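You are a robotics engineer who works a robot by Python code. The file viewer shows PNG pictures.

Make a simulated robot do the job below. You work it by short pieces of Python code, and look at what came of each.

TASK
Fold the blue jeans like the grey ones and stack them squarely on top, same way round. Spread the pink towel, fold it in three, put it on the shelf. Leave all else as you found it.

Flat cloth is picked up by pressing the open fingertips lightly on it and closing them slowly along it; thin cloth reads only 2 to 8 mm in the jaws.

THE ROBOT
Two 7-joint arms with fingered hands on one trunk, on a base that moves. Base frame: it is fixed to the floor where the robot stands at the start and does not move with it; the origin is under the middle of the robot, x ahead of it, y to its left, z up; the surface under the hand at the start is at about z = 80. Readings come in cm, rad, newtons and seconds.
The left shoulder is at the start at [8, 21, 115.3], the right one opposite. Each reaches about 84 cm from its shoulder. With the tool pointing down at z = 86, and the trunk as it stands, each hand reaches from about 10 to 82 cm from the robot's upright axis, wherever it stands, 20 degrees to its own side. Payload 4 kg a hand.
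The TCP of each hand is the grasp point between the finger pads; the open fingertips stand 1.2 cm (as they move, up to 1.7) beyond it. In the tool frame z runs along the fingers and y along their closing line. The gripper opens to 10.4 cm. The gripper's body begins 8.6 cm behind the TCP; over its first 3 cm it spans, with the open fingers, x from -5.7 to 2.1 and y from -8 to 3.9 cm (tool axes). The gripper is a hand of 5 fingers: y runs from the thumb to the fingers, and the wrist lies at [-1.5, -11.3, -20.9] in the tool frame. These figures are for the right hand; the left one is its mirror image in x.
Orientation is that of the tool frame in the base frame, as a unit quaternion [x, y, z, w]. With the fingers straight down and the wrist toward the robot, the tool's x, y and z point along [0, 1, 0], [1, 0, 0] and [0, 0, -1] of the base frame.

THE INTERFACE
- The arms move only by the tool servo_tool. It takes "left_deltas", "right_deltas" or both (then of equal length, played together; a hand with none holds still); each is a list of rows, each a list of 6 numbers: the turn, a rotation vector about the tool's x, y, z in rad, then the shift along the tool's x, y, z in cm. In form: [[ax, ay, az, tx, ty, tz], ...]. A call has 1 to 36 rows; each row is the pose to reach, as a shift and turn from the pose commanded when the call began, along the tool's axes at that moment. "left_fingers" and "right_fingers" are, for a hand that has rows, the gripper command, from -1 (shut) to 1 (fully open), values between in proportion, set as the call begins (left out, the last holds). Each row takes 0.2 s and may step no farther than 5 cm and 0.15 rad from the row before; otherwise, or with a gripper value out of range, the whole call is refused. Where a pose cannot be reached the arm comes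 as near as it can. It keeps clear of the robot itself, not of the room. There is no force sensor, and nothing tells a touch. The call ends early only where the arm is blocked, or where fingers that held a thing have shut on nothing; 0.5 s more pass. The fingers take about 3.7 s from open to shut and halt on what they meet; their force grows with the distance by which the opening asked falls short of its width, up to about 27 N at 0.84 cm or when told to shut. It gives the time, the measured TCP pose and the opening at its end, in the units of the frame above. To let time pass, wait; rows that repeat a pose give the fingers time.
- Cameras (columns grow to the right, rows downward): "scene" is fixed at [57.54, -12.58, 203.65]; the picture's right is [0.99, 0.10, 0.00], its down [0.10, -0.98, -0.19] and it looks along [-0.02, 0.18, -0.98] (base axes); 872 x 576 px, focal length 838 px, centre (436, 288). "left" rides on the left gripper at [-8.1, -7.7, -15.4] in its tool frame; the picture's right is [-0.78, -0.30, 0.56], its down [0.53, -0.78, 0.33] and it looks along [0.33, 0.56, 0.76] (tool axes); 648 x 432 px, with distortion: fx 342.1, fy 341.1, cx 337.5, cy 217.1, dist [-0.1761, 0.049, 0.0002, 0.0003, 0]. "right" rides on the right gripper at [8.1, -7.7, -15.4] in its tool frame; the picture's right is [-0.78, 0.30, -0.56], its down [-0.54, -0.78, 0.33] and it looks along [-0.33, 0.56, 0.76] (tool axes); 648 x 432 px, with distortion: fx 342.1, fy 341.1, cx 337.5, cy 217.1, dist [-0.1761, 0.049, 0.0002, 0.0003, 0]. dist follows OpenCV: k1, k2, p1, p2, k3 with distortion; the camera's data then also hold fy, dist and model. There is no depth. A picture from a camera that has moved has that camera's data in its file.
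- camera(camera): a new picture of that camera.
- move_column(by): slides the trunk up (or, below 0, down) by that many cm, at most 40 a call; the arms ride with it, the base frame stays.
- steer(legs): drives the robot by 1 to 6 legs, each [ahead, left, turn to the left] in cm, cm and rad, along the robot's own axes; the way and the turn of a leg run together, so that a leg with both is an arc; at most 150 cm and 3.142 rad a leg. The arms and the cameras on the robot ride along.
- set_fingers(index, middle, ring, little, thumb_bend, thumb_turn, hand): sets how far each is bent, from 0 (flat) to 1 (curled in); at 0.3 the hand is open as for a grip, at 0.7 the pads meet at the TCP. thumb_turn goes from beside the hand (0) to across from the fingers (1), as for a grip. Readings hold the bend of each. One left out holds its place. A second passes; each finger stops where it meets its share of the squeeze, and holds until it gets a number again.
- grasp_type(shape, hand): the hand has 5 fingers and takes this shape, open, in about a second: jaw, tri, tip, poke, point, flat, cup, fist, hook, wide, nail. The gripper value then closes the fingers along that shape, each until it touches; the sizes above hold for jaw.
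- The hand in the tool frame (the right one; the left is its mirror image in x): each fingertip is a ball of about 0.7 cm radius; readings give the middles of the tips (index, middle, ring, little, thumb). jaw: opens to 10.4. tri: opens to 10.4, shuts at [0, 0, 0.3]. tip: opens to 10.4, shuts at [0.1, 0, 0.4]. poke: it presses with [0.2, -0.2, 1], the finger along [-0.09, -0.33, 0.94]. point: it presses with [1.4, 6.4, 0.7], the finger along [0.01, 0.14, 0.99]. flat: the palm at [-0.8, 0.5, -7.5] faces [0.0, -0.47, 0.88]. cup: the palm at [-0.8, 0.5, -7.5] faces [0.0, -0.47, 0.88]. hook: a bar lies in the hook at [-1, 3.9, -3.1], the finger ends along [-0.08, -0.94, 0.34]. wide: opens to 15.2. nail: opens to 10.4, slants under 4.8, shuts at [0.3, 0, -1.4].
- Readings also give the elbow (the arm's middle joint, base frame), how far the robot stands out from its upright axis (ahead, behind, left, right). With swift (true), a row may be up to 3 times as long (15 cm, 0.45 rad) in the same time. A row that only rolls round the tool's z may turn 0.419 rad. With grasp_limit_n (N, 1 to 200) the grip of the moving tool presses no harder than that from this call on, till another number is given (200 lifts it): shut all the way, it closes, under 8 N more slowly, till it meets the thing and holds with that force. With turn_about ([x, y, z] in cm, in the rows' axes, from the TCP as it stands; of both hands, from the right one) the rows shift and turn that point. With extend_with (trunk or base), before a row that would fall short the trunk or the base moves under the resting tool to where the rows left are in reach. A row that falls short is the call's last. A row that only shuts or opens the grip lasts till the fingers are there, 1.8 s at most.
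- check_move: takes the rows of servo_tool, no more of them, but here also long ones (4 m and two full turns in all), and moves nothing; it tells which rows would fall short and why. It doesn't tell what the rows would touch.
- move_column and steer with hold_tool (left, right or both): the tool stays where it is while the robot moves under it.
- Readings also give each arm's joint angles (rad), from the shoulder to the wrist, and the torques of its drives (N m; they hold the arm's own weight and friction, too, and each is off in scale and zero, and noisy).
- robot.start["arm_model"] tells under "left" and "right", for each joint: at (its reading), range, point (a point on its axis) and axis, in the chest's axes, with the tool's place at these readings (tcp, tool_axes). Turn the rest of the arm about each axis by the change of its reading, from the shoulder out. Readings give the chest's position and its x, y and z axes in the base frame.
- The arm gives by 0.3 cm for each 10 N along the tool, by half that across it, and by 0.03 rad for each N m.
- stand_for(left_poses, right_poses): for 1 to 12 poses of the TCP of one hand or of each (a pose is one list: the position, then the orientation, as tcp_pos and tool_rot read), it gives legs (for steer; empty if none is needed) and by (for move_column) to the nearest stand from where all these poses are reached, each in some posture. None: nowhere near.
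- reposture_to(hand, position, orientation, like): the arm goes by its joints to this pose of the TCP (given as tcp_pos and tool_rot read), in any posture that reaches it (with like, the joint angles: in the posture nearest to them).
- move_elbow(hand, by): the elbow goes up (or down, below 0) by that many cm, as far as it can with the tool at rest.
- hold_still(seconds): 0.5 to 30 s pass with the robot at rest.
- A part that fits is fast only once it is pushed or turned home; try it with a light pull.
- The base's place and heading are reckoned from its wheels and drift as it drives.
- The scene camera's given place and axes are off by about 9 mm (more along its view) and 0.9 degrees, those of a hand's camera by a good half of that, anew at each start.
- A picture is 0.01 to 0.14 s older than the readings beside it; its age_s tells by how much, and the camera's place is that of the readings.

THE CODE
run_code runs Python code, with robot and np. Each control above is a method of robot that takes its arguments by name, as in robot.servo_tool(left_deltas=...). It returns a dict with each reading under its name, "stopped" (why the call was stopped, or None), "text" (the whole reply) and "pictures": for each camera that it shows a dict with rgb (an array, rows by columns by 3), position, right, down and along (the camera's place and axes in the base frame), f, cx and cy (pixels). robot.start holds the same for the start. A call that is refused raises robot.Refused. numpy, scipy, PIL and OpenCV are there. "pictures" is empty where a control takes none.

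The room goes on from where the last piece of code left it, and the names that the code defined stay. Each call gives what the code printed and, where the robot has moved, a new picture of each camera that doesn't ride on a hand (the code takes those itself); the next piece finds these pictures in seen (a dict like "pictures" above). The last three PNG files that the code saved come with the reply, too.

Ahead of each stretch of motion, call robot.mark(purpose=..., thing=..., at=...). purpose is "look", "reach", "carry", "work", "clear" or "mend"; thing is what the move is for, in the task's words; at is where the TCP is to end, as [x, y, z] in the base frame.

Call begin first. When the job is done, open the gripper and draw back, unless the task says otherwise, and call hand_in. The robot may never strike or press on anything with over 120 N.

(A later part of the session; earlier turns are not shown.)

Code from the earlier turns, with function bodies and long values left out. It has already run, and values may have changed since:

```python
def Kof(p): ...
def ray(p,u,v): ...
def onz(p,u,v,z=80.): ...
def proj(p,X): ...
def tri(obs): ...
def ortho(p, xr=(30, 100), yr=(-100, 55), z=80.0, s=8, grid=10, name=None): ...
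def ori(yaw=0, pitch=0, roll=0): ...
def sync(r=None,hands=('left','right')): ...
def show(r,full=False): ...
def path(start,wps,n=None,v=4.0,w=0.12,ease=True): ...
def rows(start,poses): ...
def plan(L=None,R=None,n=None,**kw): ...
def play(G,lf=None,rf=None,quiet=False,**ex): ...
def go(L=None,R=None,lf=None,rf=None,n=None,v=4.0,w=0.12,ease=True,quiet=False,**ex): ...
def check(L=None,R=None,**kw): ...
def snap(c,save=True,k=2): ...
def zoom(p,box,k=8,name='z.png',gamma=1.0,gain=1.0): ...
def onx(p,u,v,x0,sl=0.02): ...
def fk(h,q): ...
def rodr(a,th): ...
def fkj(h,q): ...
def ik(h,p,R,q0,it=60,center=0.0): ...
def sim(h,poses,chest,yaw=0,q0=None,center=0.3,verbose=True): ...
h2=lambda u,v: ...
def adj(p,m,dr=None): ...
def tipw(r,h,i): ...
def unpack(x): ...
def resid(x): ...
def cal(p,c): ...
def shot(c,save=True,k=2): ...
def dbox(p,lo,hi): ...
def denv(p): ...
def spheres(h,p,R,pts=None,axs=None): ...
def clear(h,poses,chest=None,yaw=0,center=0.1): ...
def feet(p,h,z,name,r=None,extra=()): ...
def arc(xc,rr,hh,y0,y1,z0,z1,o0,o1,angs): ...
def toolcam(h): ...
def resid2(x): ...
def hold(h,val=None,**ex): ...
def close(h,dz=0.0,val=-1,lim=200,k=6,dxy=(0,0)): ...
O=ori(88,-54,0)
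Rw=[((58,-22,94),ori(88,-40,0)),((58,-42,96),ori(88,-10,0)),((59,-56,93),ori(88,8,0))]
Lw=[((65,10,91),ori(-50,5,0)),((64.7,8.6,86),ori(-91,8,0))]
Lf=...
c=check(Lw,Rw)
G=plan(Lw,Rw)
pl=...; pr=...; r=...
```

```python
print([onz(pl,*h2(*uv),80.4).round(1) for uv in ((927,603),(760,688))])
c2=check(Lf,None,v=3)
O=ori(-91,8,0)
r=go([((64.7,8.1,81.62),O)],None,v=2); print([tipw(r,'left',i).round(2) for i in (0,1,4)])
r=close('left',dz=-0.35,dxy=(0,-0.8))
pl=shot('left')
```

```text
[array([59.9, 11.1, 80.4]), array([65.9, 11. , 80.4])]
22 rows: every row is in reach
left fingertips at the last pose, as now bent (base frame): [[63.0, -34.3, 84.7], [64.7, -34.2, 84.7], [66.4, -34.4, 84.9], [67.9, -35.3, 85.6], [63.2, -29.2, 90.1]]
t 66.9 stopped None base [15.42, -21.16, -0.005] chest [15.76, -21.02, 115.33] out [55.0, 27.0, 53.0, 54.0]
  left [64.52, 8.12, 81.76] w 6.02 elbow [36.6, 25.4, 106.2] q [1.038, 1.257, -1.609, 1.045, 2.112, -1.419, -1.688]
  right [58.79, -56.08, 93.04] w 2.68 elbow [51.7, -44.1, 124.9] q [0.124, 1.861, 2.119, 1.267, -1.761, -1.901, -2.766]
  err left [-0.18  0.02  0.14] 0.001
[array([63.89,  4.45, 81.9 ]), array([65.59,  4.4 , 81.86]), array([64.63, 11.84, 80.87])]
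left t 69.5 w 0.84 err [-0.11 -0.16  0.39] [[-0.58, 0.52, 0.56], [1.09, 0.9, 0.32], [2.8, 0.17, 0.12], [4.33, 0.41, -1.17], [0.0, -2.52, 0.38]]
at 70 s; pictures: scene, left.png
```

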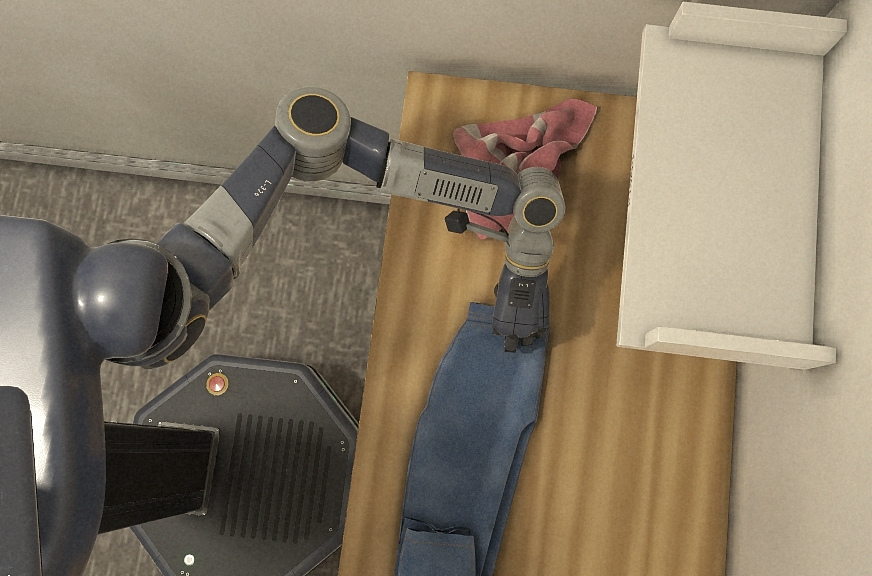

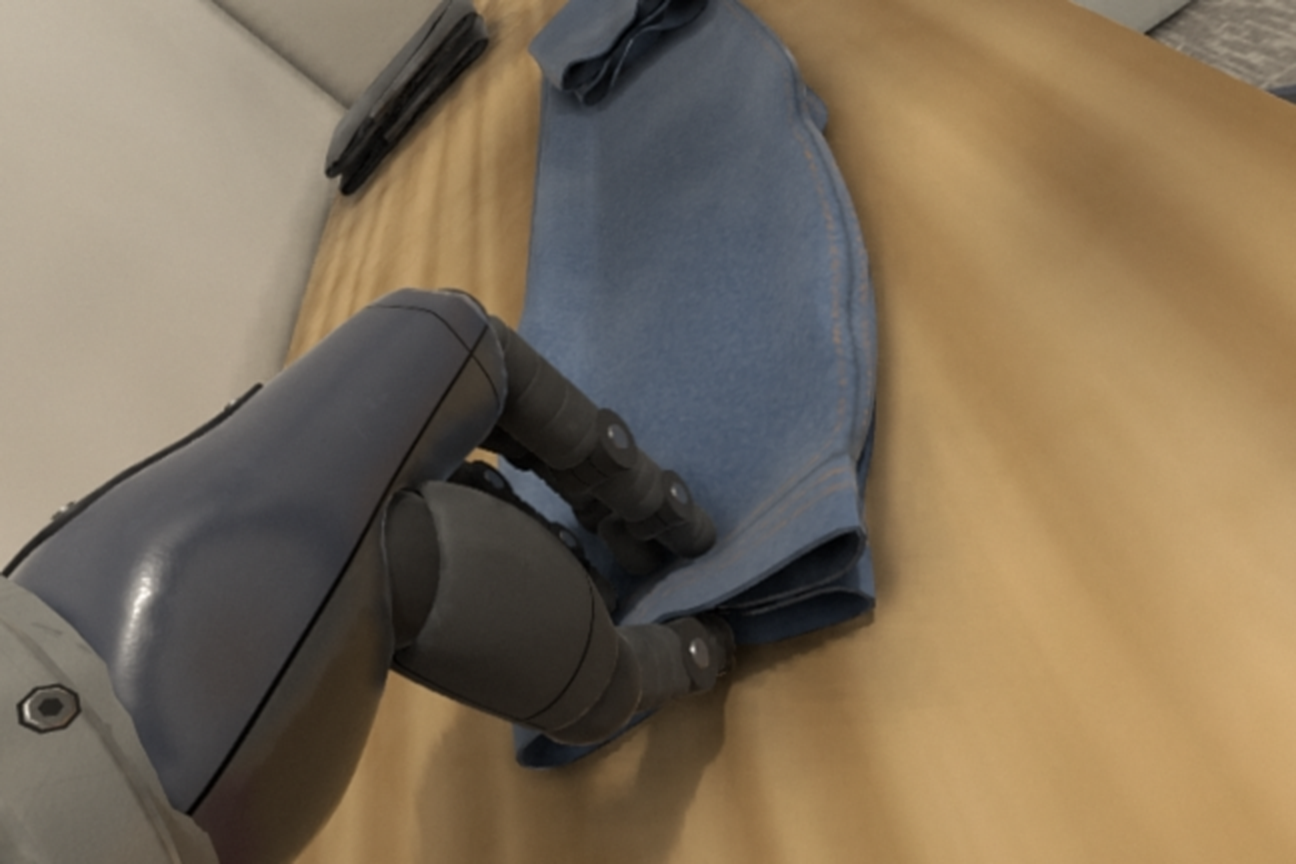

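```python
r=close('left',dz=0.3,dxy=(0,-0.4),k=2)
pl=shot('left')
```

```text
left t 71.0 w 0.0 err [-0.14 -0.04  0.35] [[-0.59, 0.23, 0.39], [1.18, 0.47, 0.54], [2.8, 0.04, 0.0], [4.16, 0.21, -1.16], [0.34, -1.28, 0.18]]
at 71 s; pictures: scene, left.png
```

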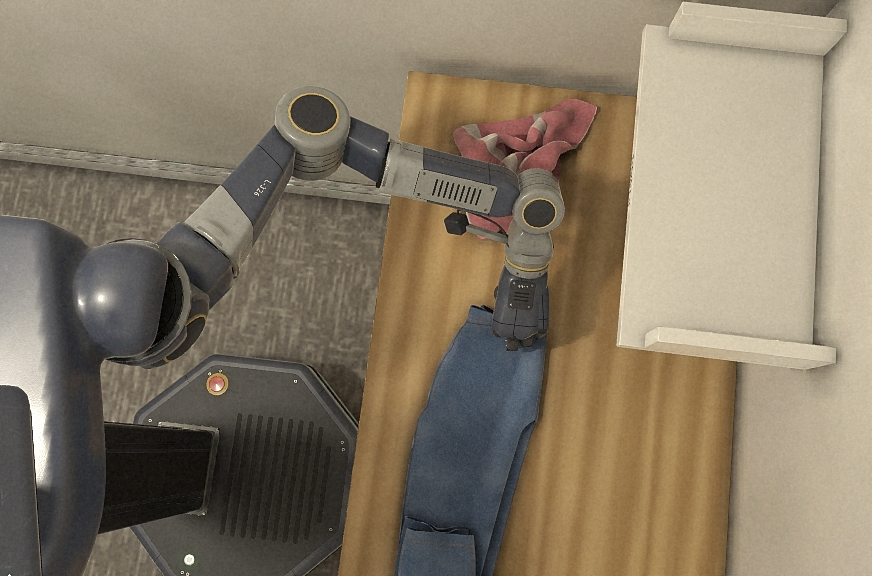

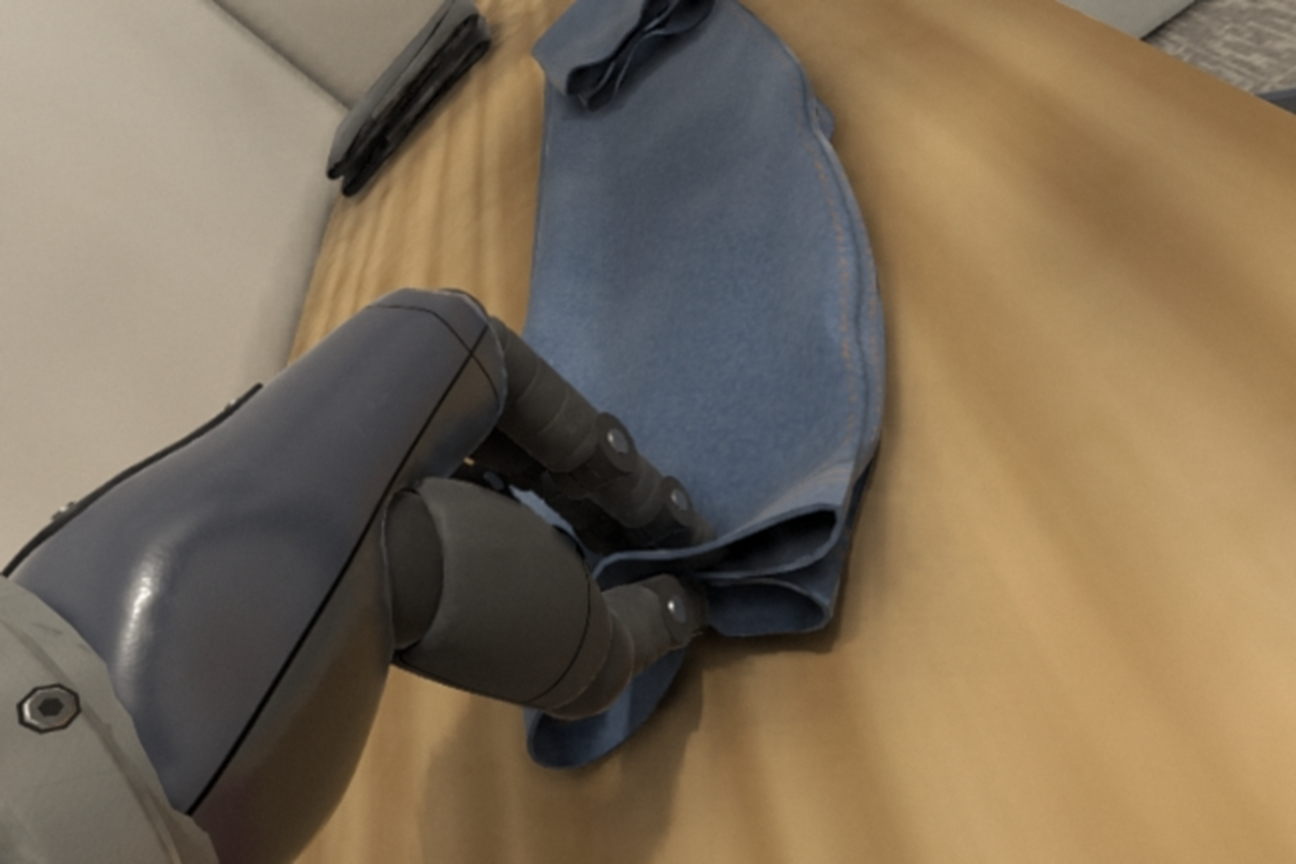

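```python
robot.mark(purpose='work',thing='blue jeans',at=[63.6,-32,87.3])
r=go([((64.7,5,88),ori(-91,0,0))],None,v=2.2); print(r['left_fingertips'])
pl=shot('left'); pr=shot('right')
```

```text
t 72.3 stopped None base [15.42, -21.16, -0.005] chest [15.8, -21.03, 115.44] out [55.0, 27.0, 54.0, 55.0]
  left [64.56, 5.0, 88.13] w 0.0 elbow [37.6, 26.1, 111.1] q [1.019, 1.422, -1.6, 1.271, 2.079, -1.367, -1.417]
  right [58.81, -56.1, 93.04] w 2.68 elbow [51.8, -44.1, 125.0] q [0.124, 1.859, 2.121, 1.265, -1.761, -1.899, -2.766]
  err left [-0.14  0.    0.13] 0.006
[[-0.59, 0.23, 0.39], [1.09, 0.51, 0.5], [2.8, 0.04, 0.0], [4.16, 0.21, -1.16], [0.33, -1.16, 0.33]]
at 73 s; pictures: scene, left.png, right.png
```

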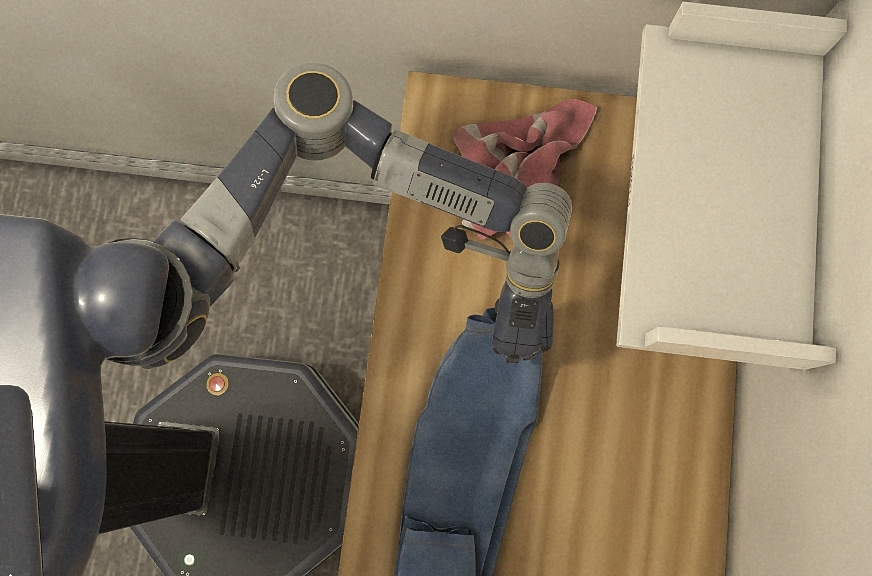

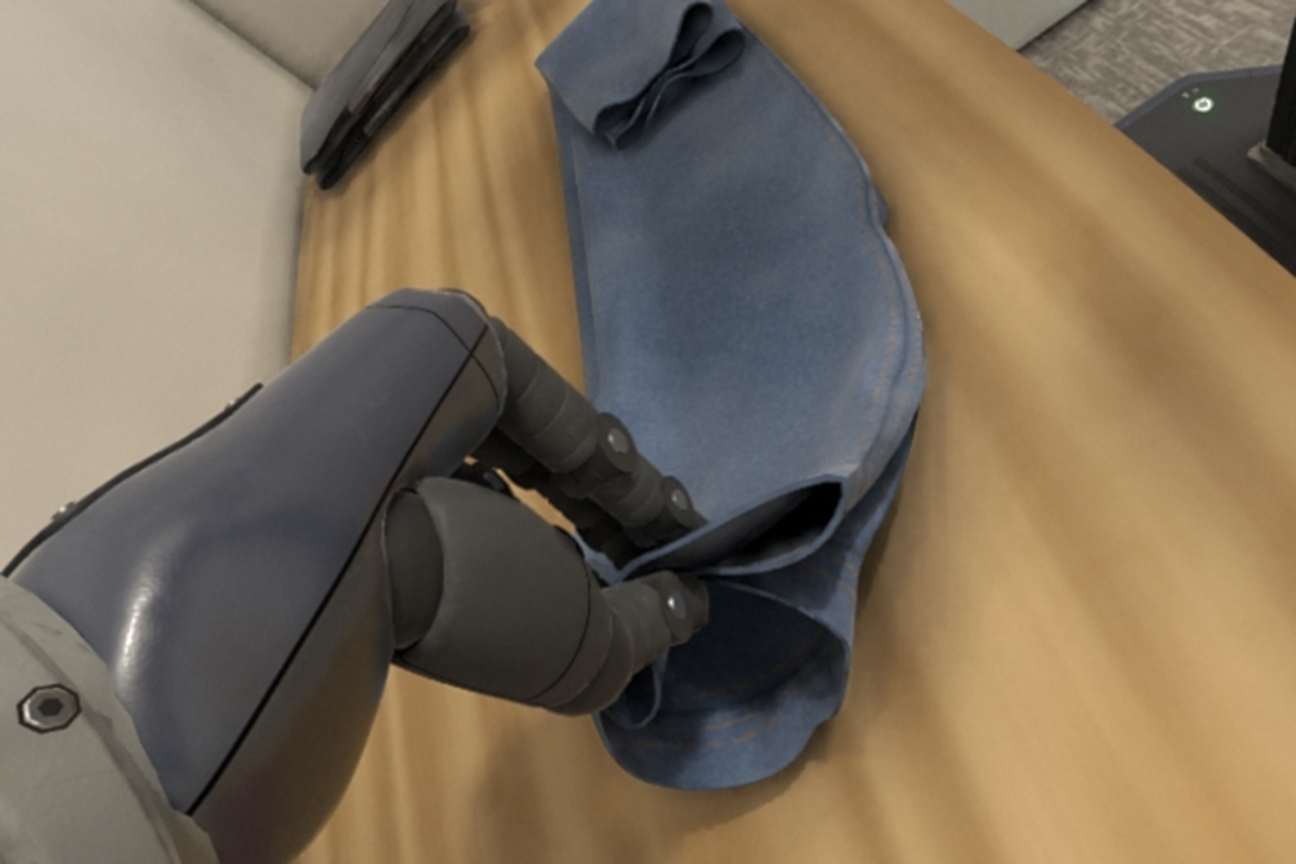

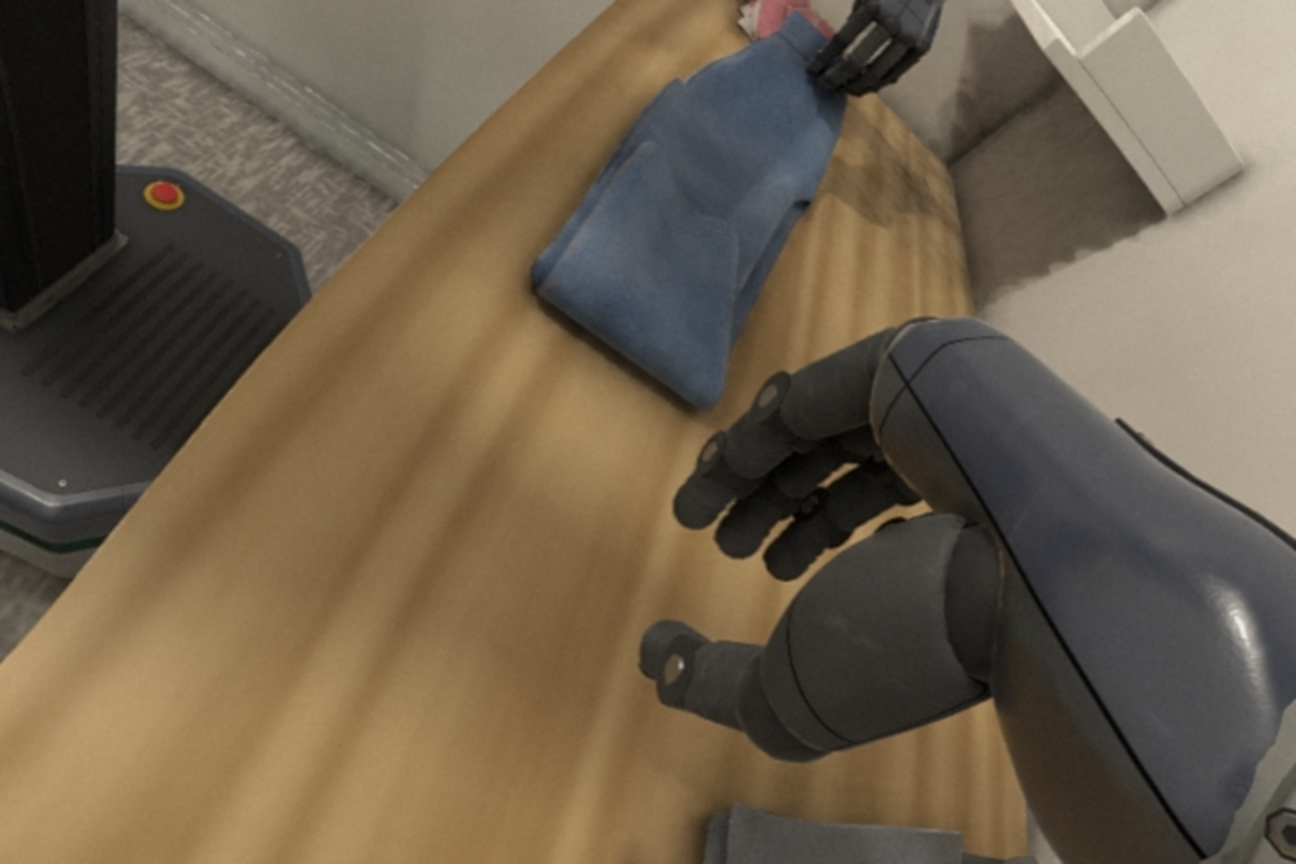

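```python
Lw=[((64.6,-1.5,94.5),ori(-91,-9,0)),((64.3,-12,98),ori(-90,-22,0)),((63.9,-23,95),ori(-89,-35,0)),((63.7,-30,88.8),ori(-88,-46,0))]
c=check(Lw,None,v=3); G=plan(Lw,None,v=3); clear('left',G['left'])
check(Lw+[((63.6,-32,87),ori(-88,-46,0)),((63.6,-37,89.5),ori(-88,-36,0))],None,v=3)
if 'every row' in c['text']:
    r=play(G); print(r['left_fingertips']); pl=shot('left'); pr=shot('right')
    sc=shot('scene',save=False); ortho(sc,(40,85),(-35,5),z=82.5,s=18,grid=5,name='o1.png')
```

```text
14 rows: every row is in reach
left fingertips at the last pose, as now bent (base frame): [[62.9, -29.9, 88.5], [64.6, -29.9, 88.3], [66.3, -29.9, 88.9], [67.8, -30.9, 89.6], [63.8, -29.0, 89.6]]
left ik err 0.0 marg 0.35 {'shelf': (5.5, 'wrist', 0), 'table': (6.6, 'fing', 13)}
17 rows: every row is in reach
left fingertips at the last pose, as now bent (base frame): [[62.8, -37.0, 89.2], [64.5, -37.0, 89.0], [66.2, -36.9, 89.6], [67.7, -37.7, 90.4], [63.7, -35.9, 90.1]]
t 75.8 stopped None base [15.41, -21.16, -0.005] chest [15.84, -21.25, 115.34] out [55.0, 27.0, 29.0, 55.0]
  left [63.54, -30.16, 88.91] w 0.0 elbow [51.7, -10.7, 117.5] q [-0.415, 1.62, -1.918, 0.653, 1.806, -1.536, -0.49]
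  right [58.81, -56.23, 92.97] w 2.68 elbow [51.7, -44.1, 125.0] q [0.122, 1.864, 2.122, 1.271, -1.765, -1.897, -2.766]
  err left [-0.16 -0.16  0.11] 0.003
[[-0.66, 0.12, 0.37], [0.98, 0.28, 0.58], [2.8, 0.04, 0.0], [4.16, 0.21, -1.16], [0.33, -1.16, 0.33]]
at 76 s; pictures: scene, left.png, right.png, o1.png
```

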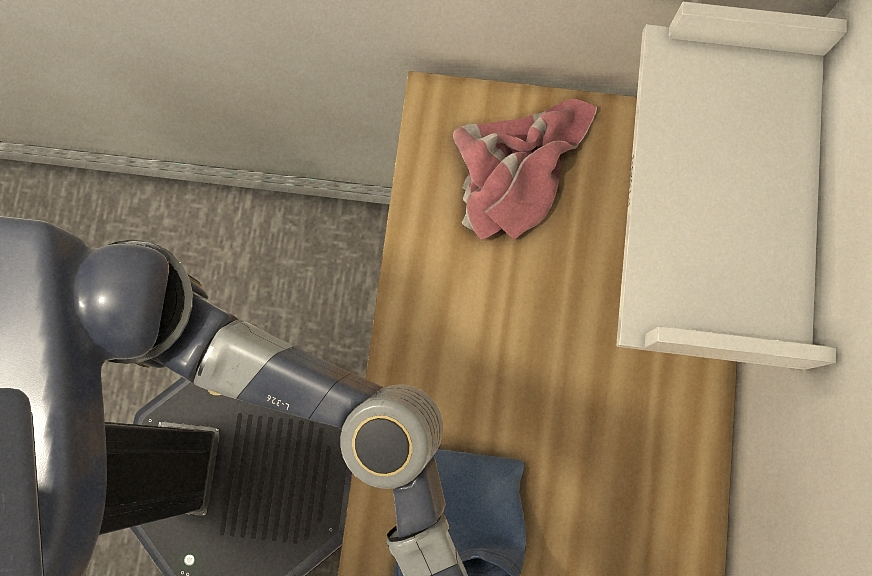

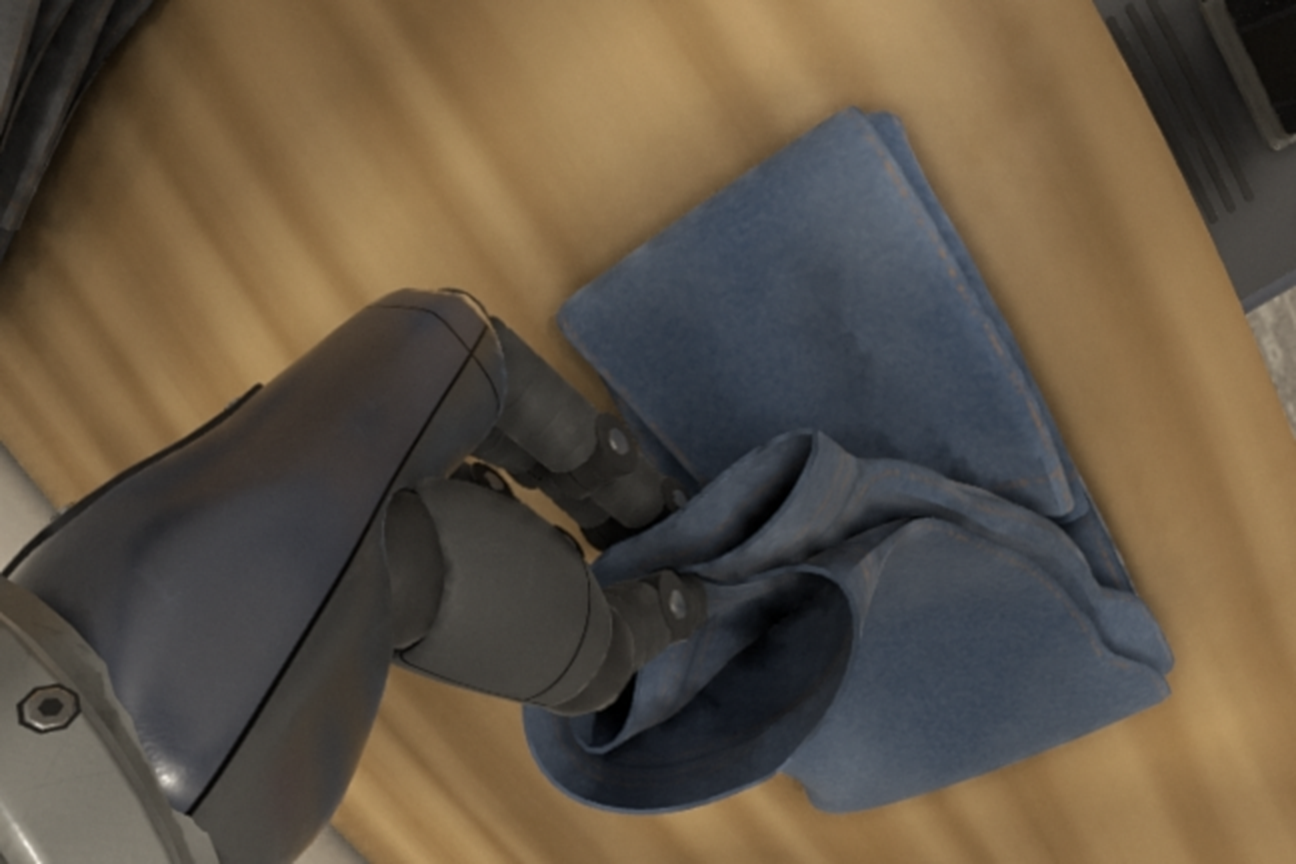

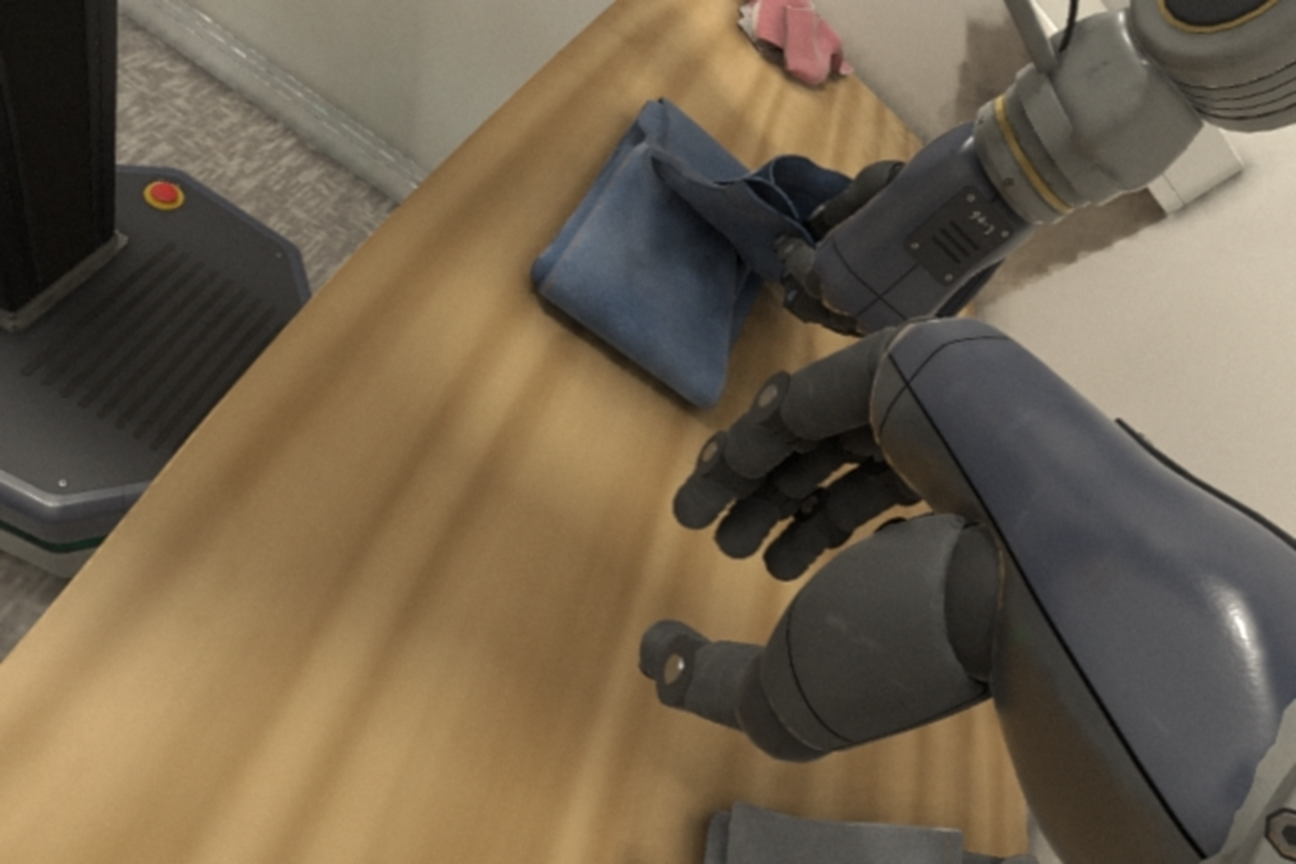

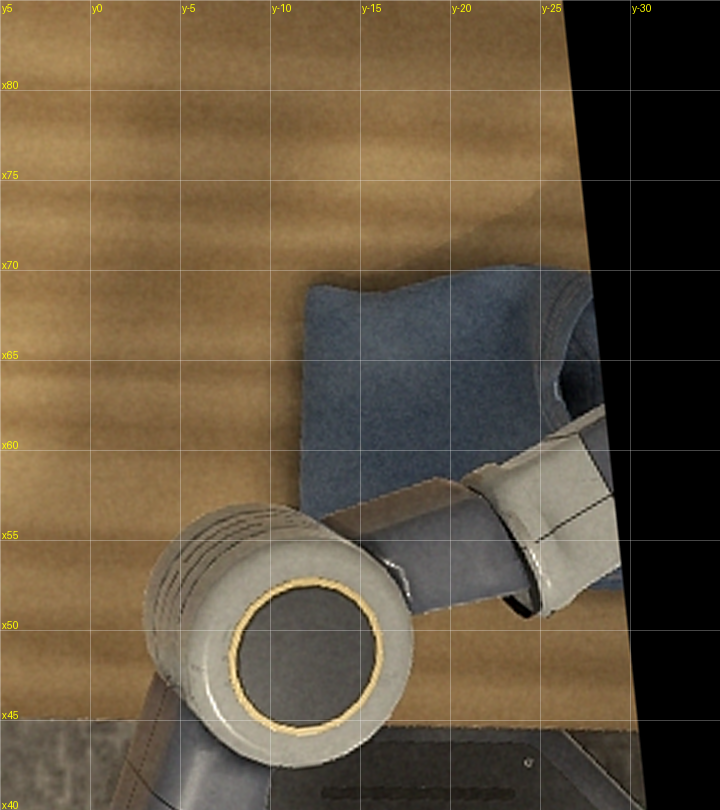

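```python
Lw=[((63.6,-32.8,86.3),ori(-88,-50,0))]
Lx=[((63.6,-36.3,87),ori(-88,-44,0)),((63.6,-40,89.5),ori(-88,-32,0))]
c=check(Lw+Lx,None,v=2)
if 'every row' in c['text']:
    go(Lw,None,v=2,quiet=True)
    robot.mark(purpose='clear',thing='blue jeans',at=[63.6,-40,89.5])
    r=hold('left',-0.5); print(r['left_gripper_width'])
    r=go(Lx,None,v=2); pl=shot('left'); pr=shot('right')
```

```text
6 rows: every row is in reach
left fingertips at the last pose, as now bent (base frame): [[62.8, -39.9, 89.2], [64.4, -39.9, 88.9], [66.2, -39.9, 89.6], [67.7, -40.7, 90.5], [63.7, -38.9, 90.1]]
2.7
t 80.4 stopped None base [15.42, -21.16, -0.005] chest [15.82, -21.23, 115.31] out [55.0, 27.0, 30.0, 55.0]
  left [63.43, -39.98, 89.62] w 2.7 elbow [49.5, -15.4, 116.7] q [-0.59, 1.599, -1.864, 0.393, 1.901, -1.405, -0.569]
  right [58.81, -56.2, 92.98] w 2.68 elbow [51.7, -44.1, 125.1] q [0.124, 1.868, 2.128, 1.269, -1.77, -1.895, -2.765]
  err left [-0.17  0.02  0.12] 0.004
at 80 s; pictures: scene, left.png, right.png
```

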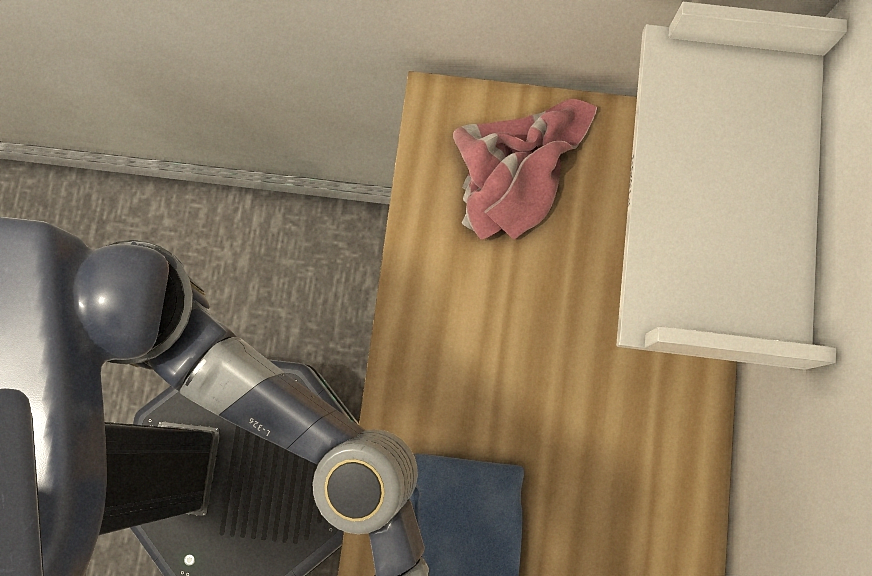

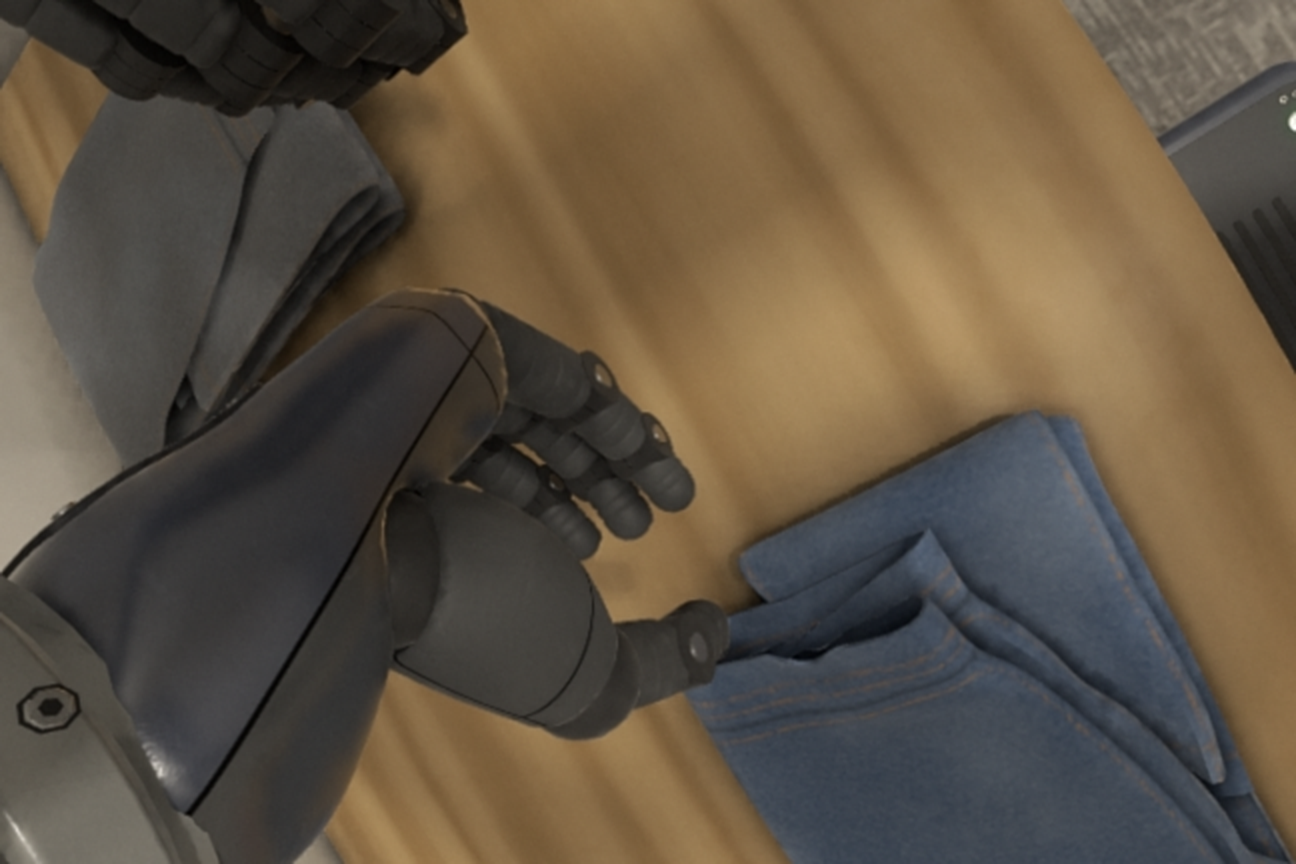

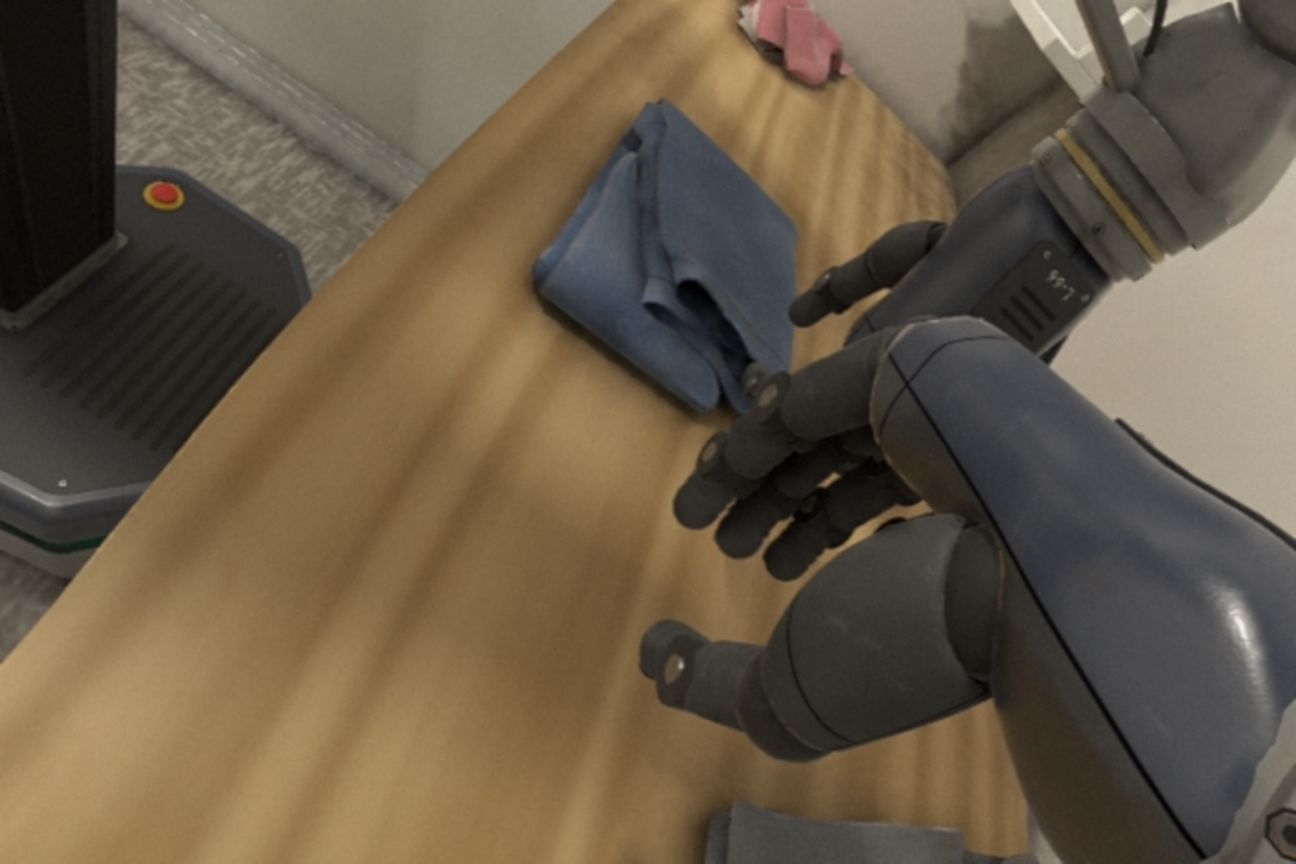

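```python
PL5=pl; PR5=pr
ortho(pl,(45,80),(-45,-8),z=84,s=22,grid=5,name='o1.png')
ortho(pr,(45,80),(-45,-8),z=84,s=22,grid=5,name='o2.png')
print('lower waist corner',tri([(pl,*h2(928,528)),(pr,*h2(643,302))]))
print('upper waist corner',tri([(pl,*h2(927,598)),(pr,*h2(677,282))]))
sc=shot('scene',save=False); print([onz(sc,u,v,82.5).round(1) for u,v in ((420,455),(522,464),(520,570))])
```

```text
lower waist corner (array([ 57.95, -35.72,  83.07]), [0.1, 0.1])
upper waist corner (array([ 59.  , -33.98,  84.3 ]), [0.1, 0.1])
[array([ 54.2, -12.8,  82.5]), array([ 68.9, -12.5,  82.5]), array([ 69.8, -27.1,  82.5])]
at 80 s; pictures: o1.png, o2.png
```

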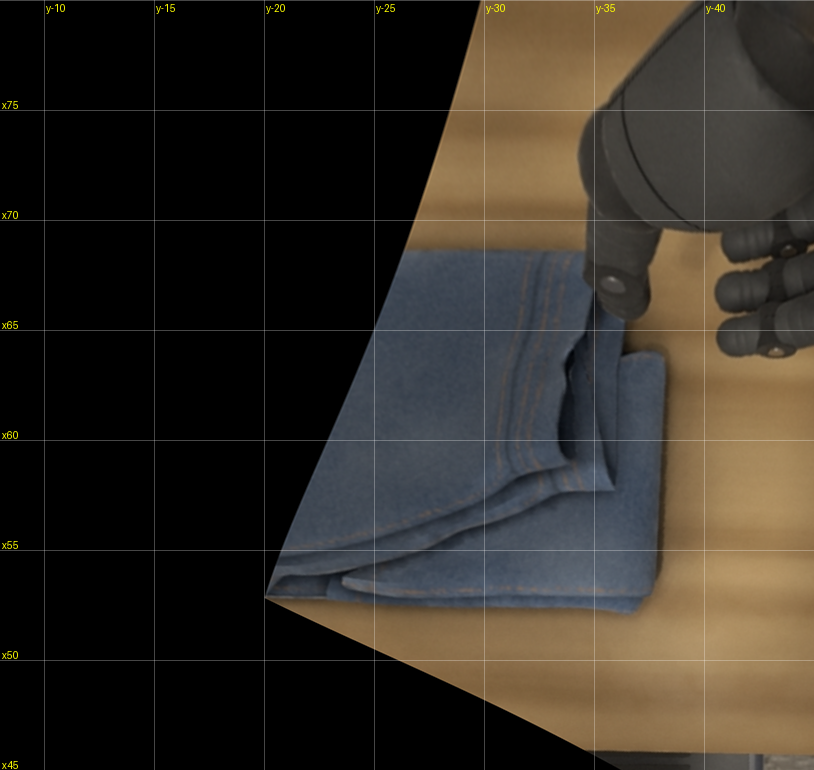

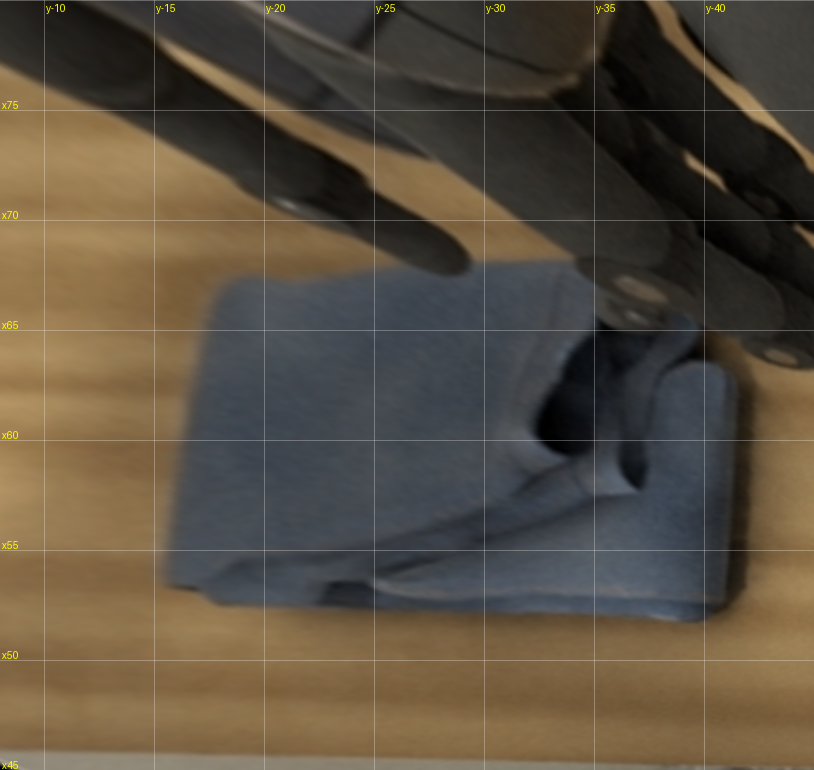

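```python
Lw=[((64,-33,97),ori(-88,-15,0)),((65,-15,99),ori(-88,0,0)),((65,2,98),ori(-88,5,0))]
Rw=[((59.3,-53,93),ori(88,9,0)),((60.7,-40,91),ori(88,13,0)),((60.7,-35,87.5),ori(88,15.5,0))]
c=check(Lw,Rw); G=plan(Lw,Rw); clear('left',G['left']); clear('right',G['right'])
if 'every row' in c['text']:
    robot.mark(purpose='reach',thing='blue jeans',at=[60.7,-34.8,82.4])
    r=play(G,rf=0.52); print(r['right_fingertips']); pl=shot('left'); pr=shot('right'); feet(pr,'right',80.8,'right.png')
```

```text
12 rows: every row is in reach
left fingertips at the last pose, as now bent (base frame): [[64.3, -0.1, 97.9], [66.0, 0.0, 97.9], [67.6, 0.0, 98.3], [69.1, 0.1, 99.5], [64.8, 4.1, 97.6]]
right fingertips at the last pose, as now bent (base frame): [[60.0, -33.0, 87.7], [61.7, -33.0, 87.7], [63.3, -33.2, 88.0], [64.9, -33.4, 89.3], [60.5, -37.0, 86.7]]
left ik err 0.0 marg 0.42 {'shelf': (5.8, 'kn', 11)}
right ik err 0.0 marg 0.09 {}
t 83.9 stopped None base [15.42, -21.16, -0.005] chest [15.8, -20.95, 115.36] out [56.0, 27.0, 54.0, 36.0]
  left [64.82, 2.04, 98.12] w 2.7 elbow [37.8, 26.3, 114.0] q [1.018, 1.536, -1.426, 1.337, 2.189, -1.433, -1.22]
  right [60.54, -35.06, 87.5] w 7.98 elbow [50.1, -31.4, 123.9] q [-0.335, 1.815, 2.279, 1.531, -1.438, -1.702, -2.672]
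  err left [-0.18  0.04  0.12] 0.005
  err right [-0.16 -0.06  0.  ] 0.003
[[0.56, 4.58, 0.41], [-1.17, 4.72, 0.4], [-2.65, 4.65, 0.0], [-4.26, 4.78, -1.39], [-0.04, -4.87, 0.29]]
at 84 s; pictures: scene, left.png, right.png
```

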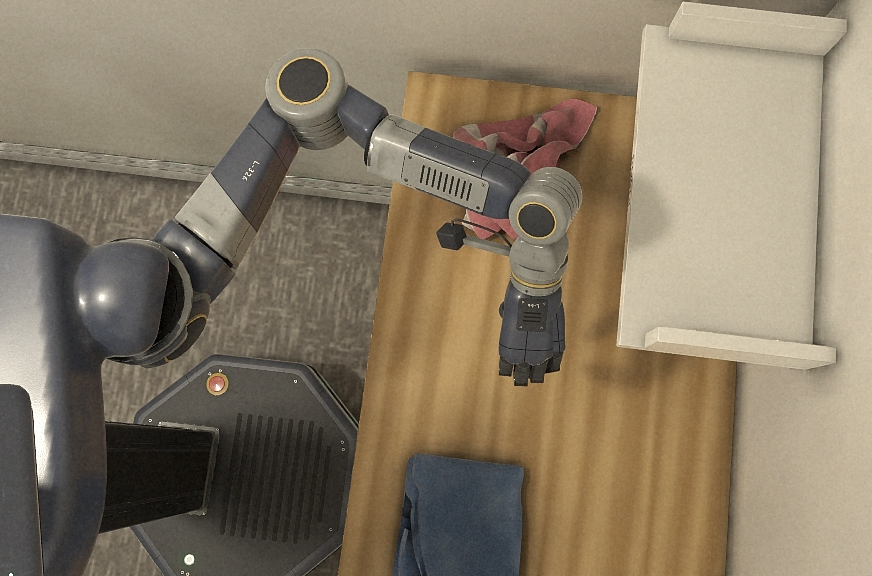

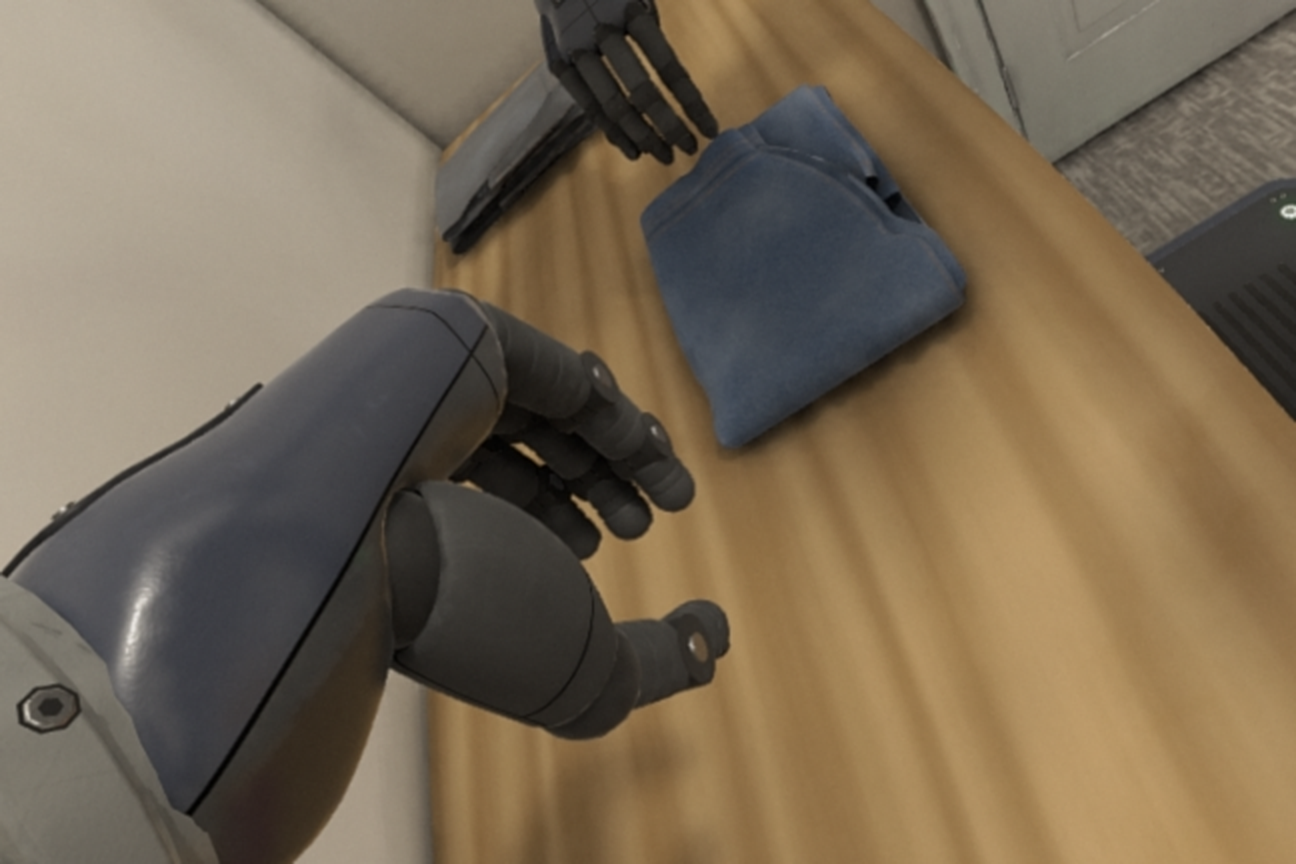

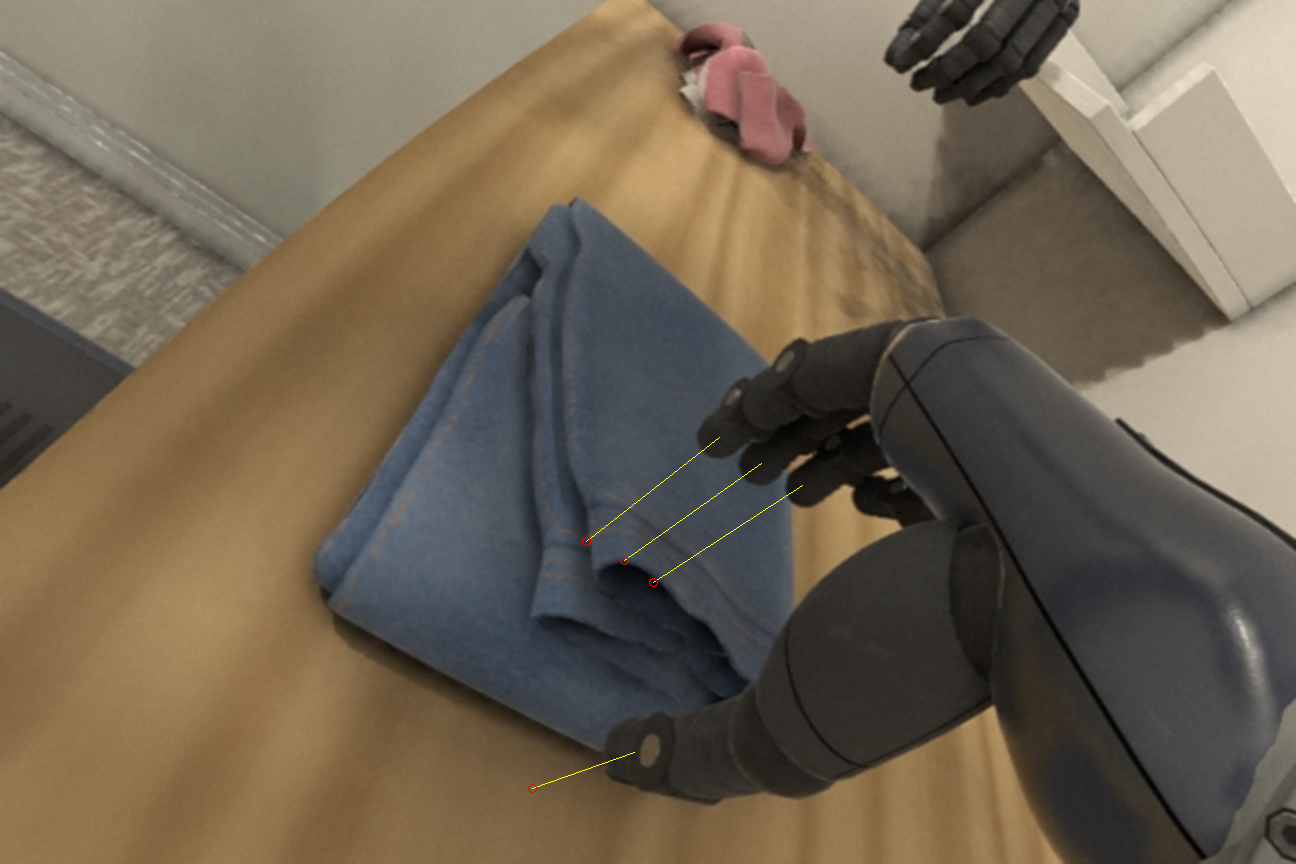

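```python
r=go(None,[((60.9,-34.5,82.5),ori(88,15.5,0))],v=2); print([tipw(r,'right',i).round(2) for i in (0,1,4)])
p1=shot('right',save=False); zoom(p1,(150,120,470,420),3,'z.png',gamma=0.6,gain=1.5)
r=go(None,[((60.9,-31.7,82.2),ori(88,27,0))],n=12,ease=False,rf=-1,quiet=True); print([tipw(r,'right',i).round(2) for i in (0,1,4)])
r=close('right'); print([tipw(r,'right',i).round(2) for i in (0,1,4)])
pl=shot('left'); pr=shot('right')
```

```text
t 84.9 stopped None base [15.42, -21.16, -0.005] chest [15.8, -20.94, 115.35] out [56.0, 27.0, 54.0, 35.0]
  left [64.85, 2.03, 98.07] w 2.7 elbow [37.8, 26.4, 114.4] q [1.019, 1.548, -1.443, 1.337, 2.204, -1.422, -1.229]
  right [60.74, -34.53, 82.52] w 7.96 elbow [50.9, -30.9, 119.3] q [-0.34, 1.66, 2.29, 1.454, -1.321, -1.684, -2.697]
  err right [-0.16 -0.03  0.02] 0.003
[array([ 60.33, -29.99,  83.35]), array([ 62.06, -29.92,  83.4 ]), array([ 60.63, -39.14,  80.94])]
[array([ 60.29, -30.36,  82.89]), array([ 61.95, -30.55,  82.62]), array([ 60.73, -34.16,  80.9 ])]
right t 88.6 w 0.89 err [-0.07  0.07  0.33] [[0.65, 1.05, 0.38], [-1.06, 0.96, 0.55], [-2.75, 0.63, -0.1], [-4.29, 0.5, -1.18], [0.02, -1.88, 0.3]]
[array([ 60.21, -30.5 ,  82.67]), array([ 61.92, -30.56,  82.48]), array([ 60.77, -33.16,  81.4 ])]
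at 89 s; pictures: scene, z.png, left.png, right.png
```

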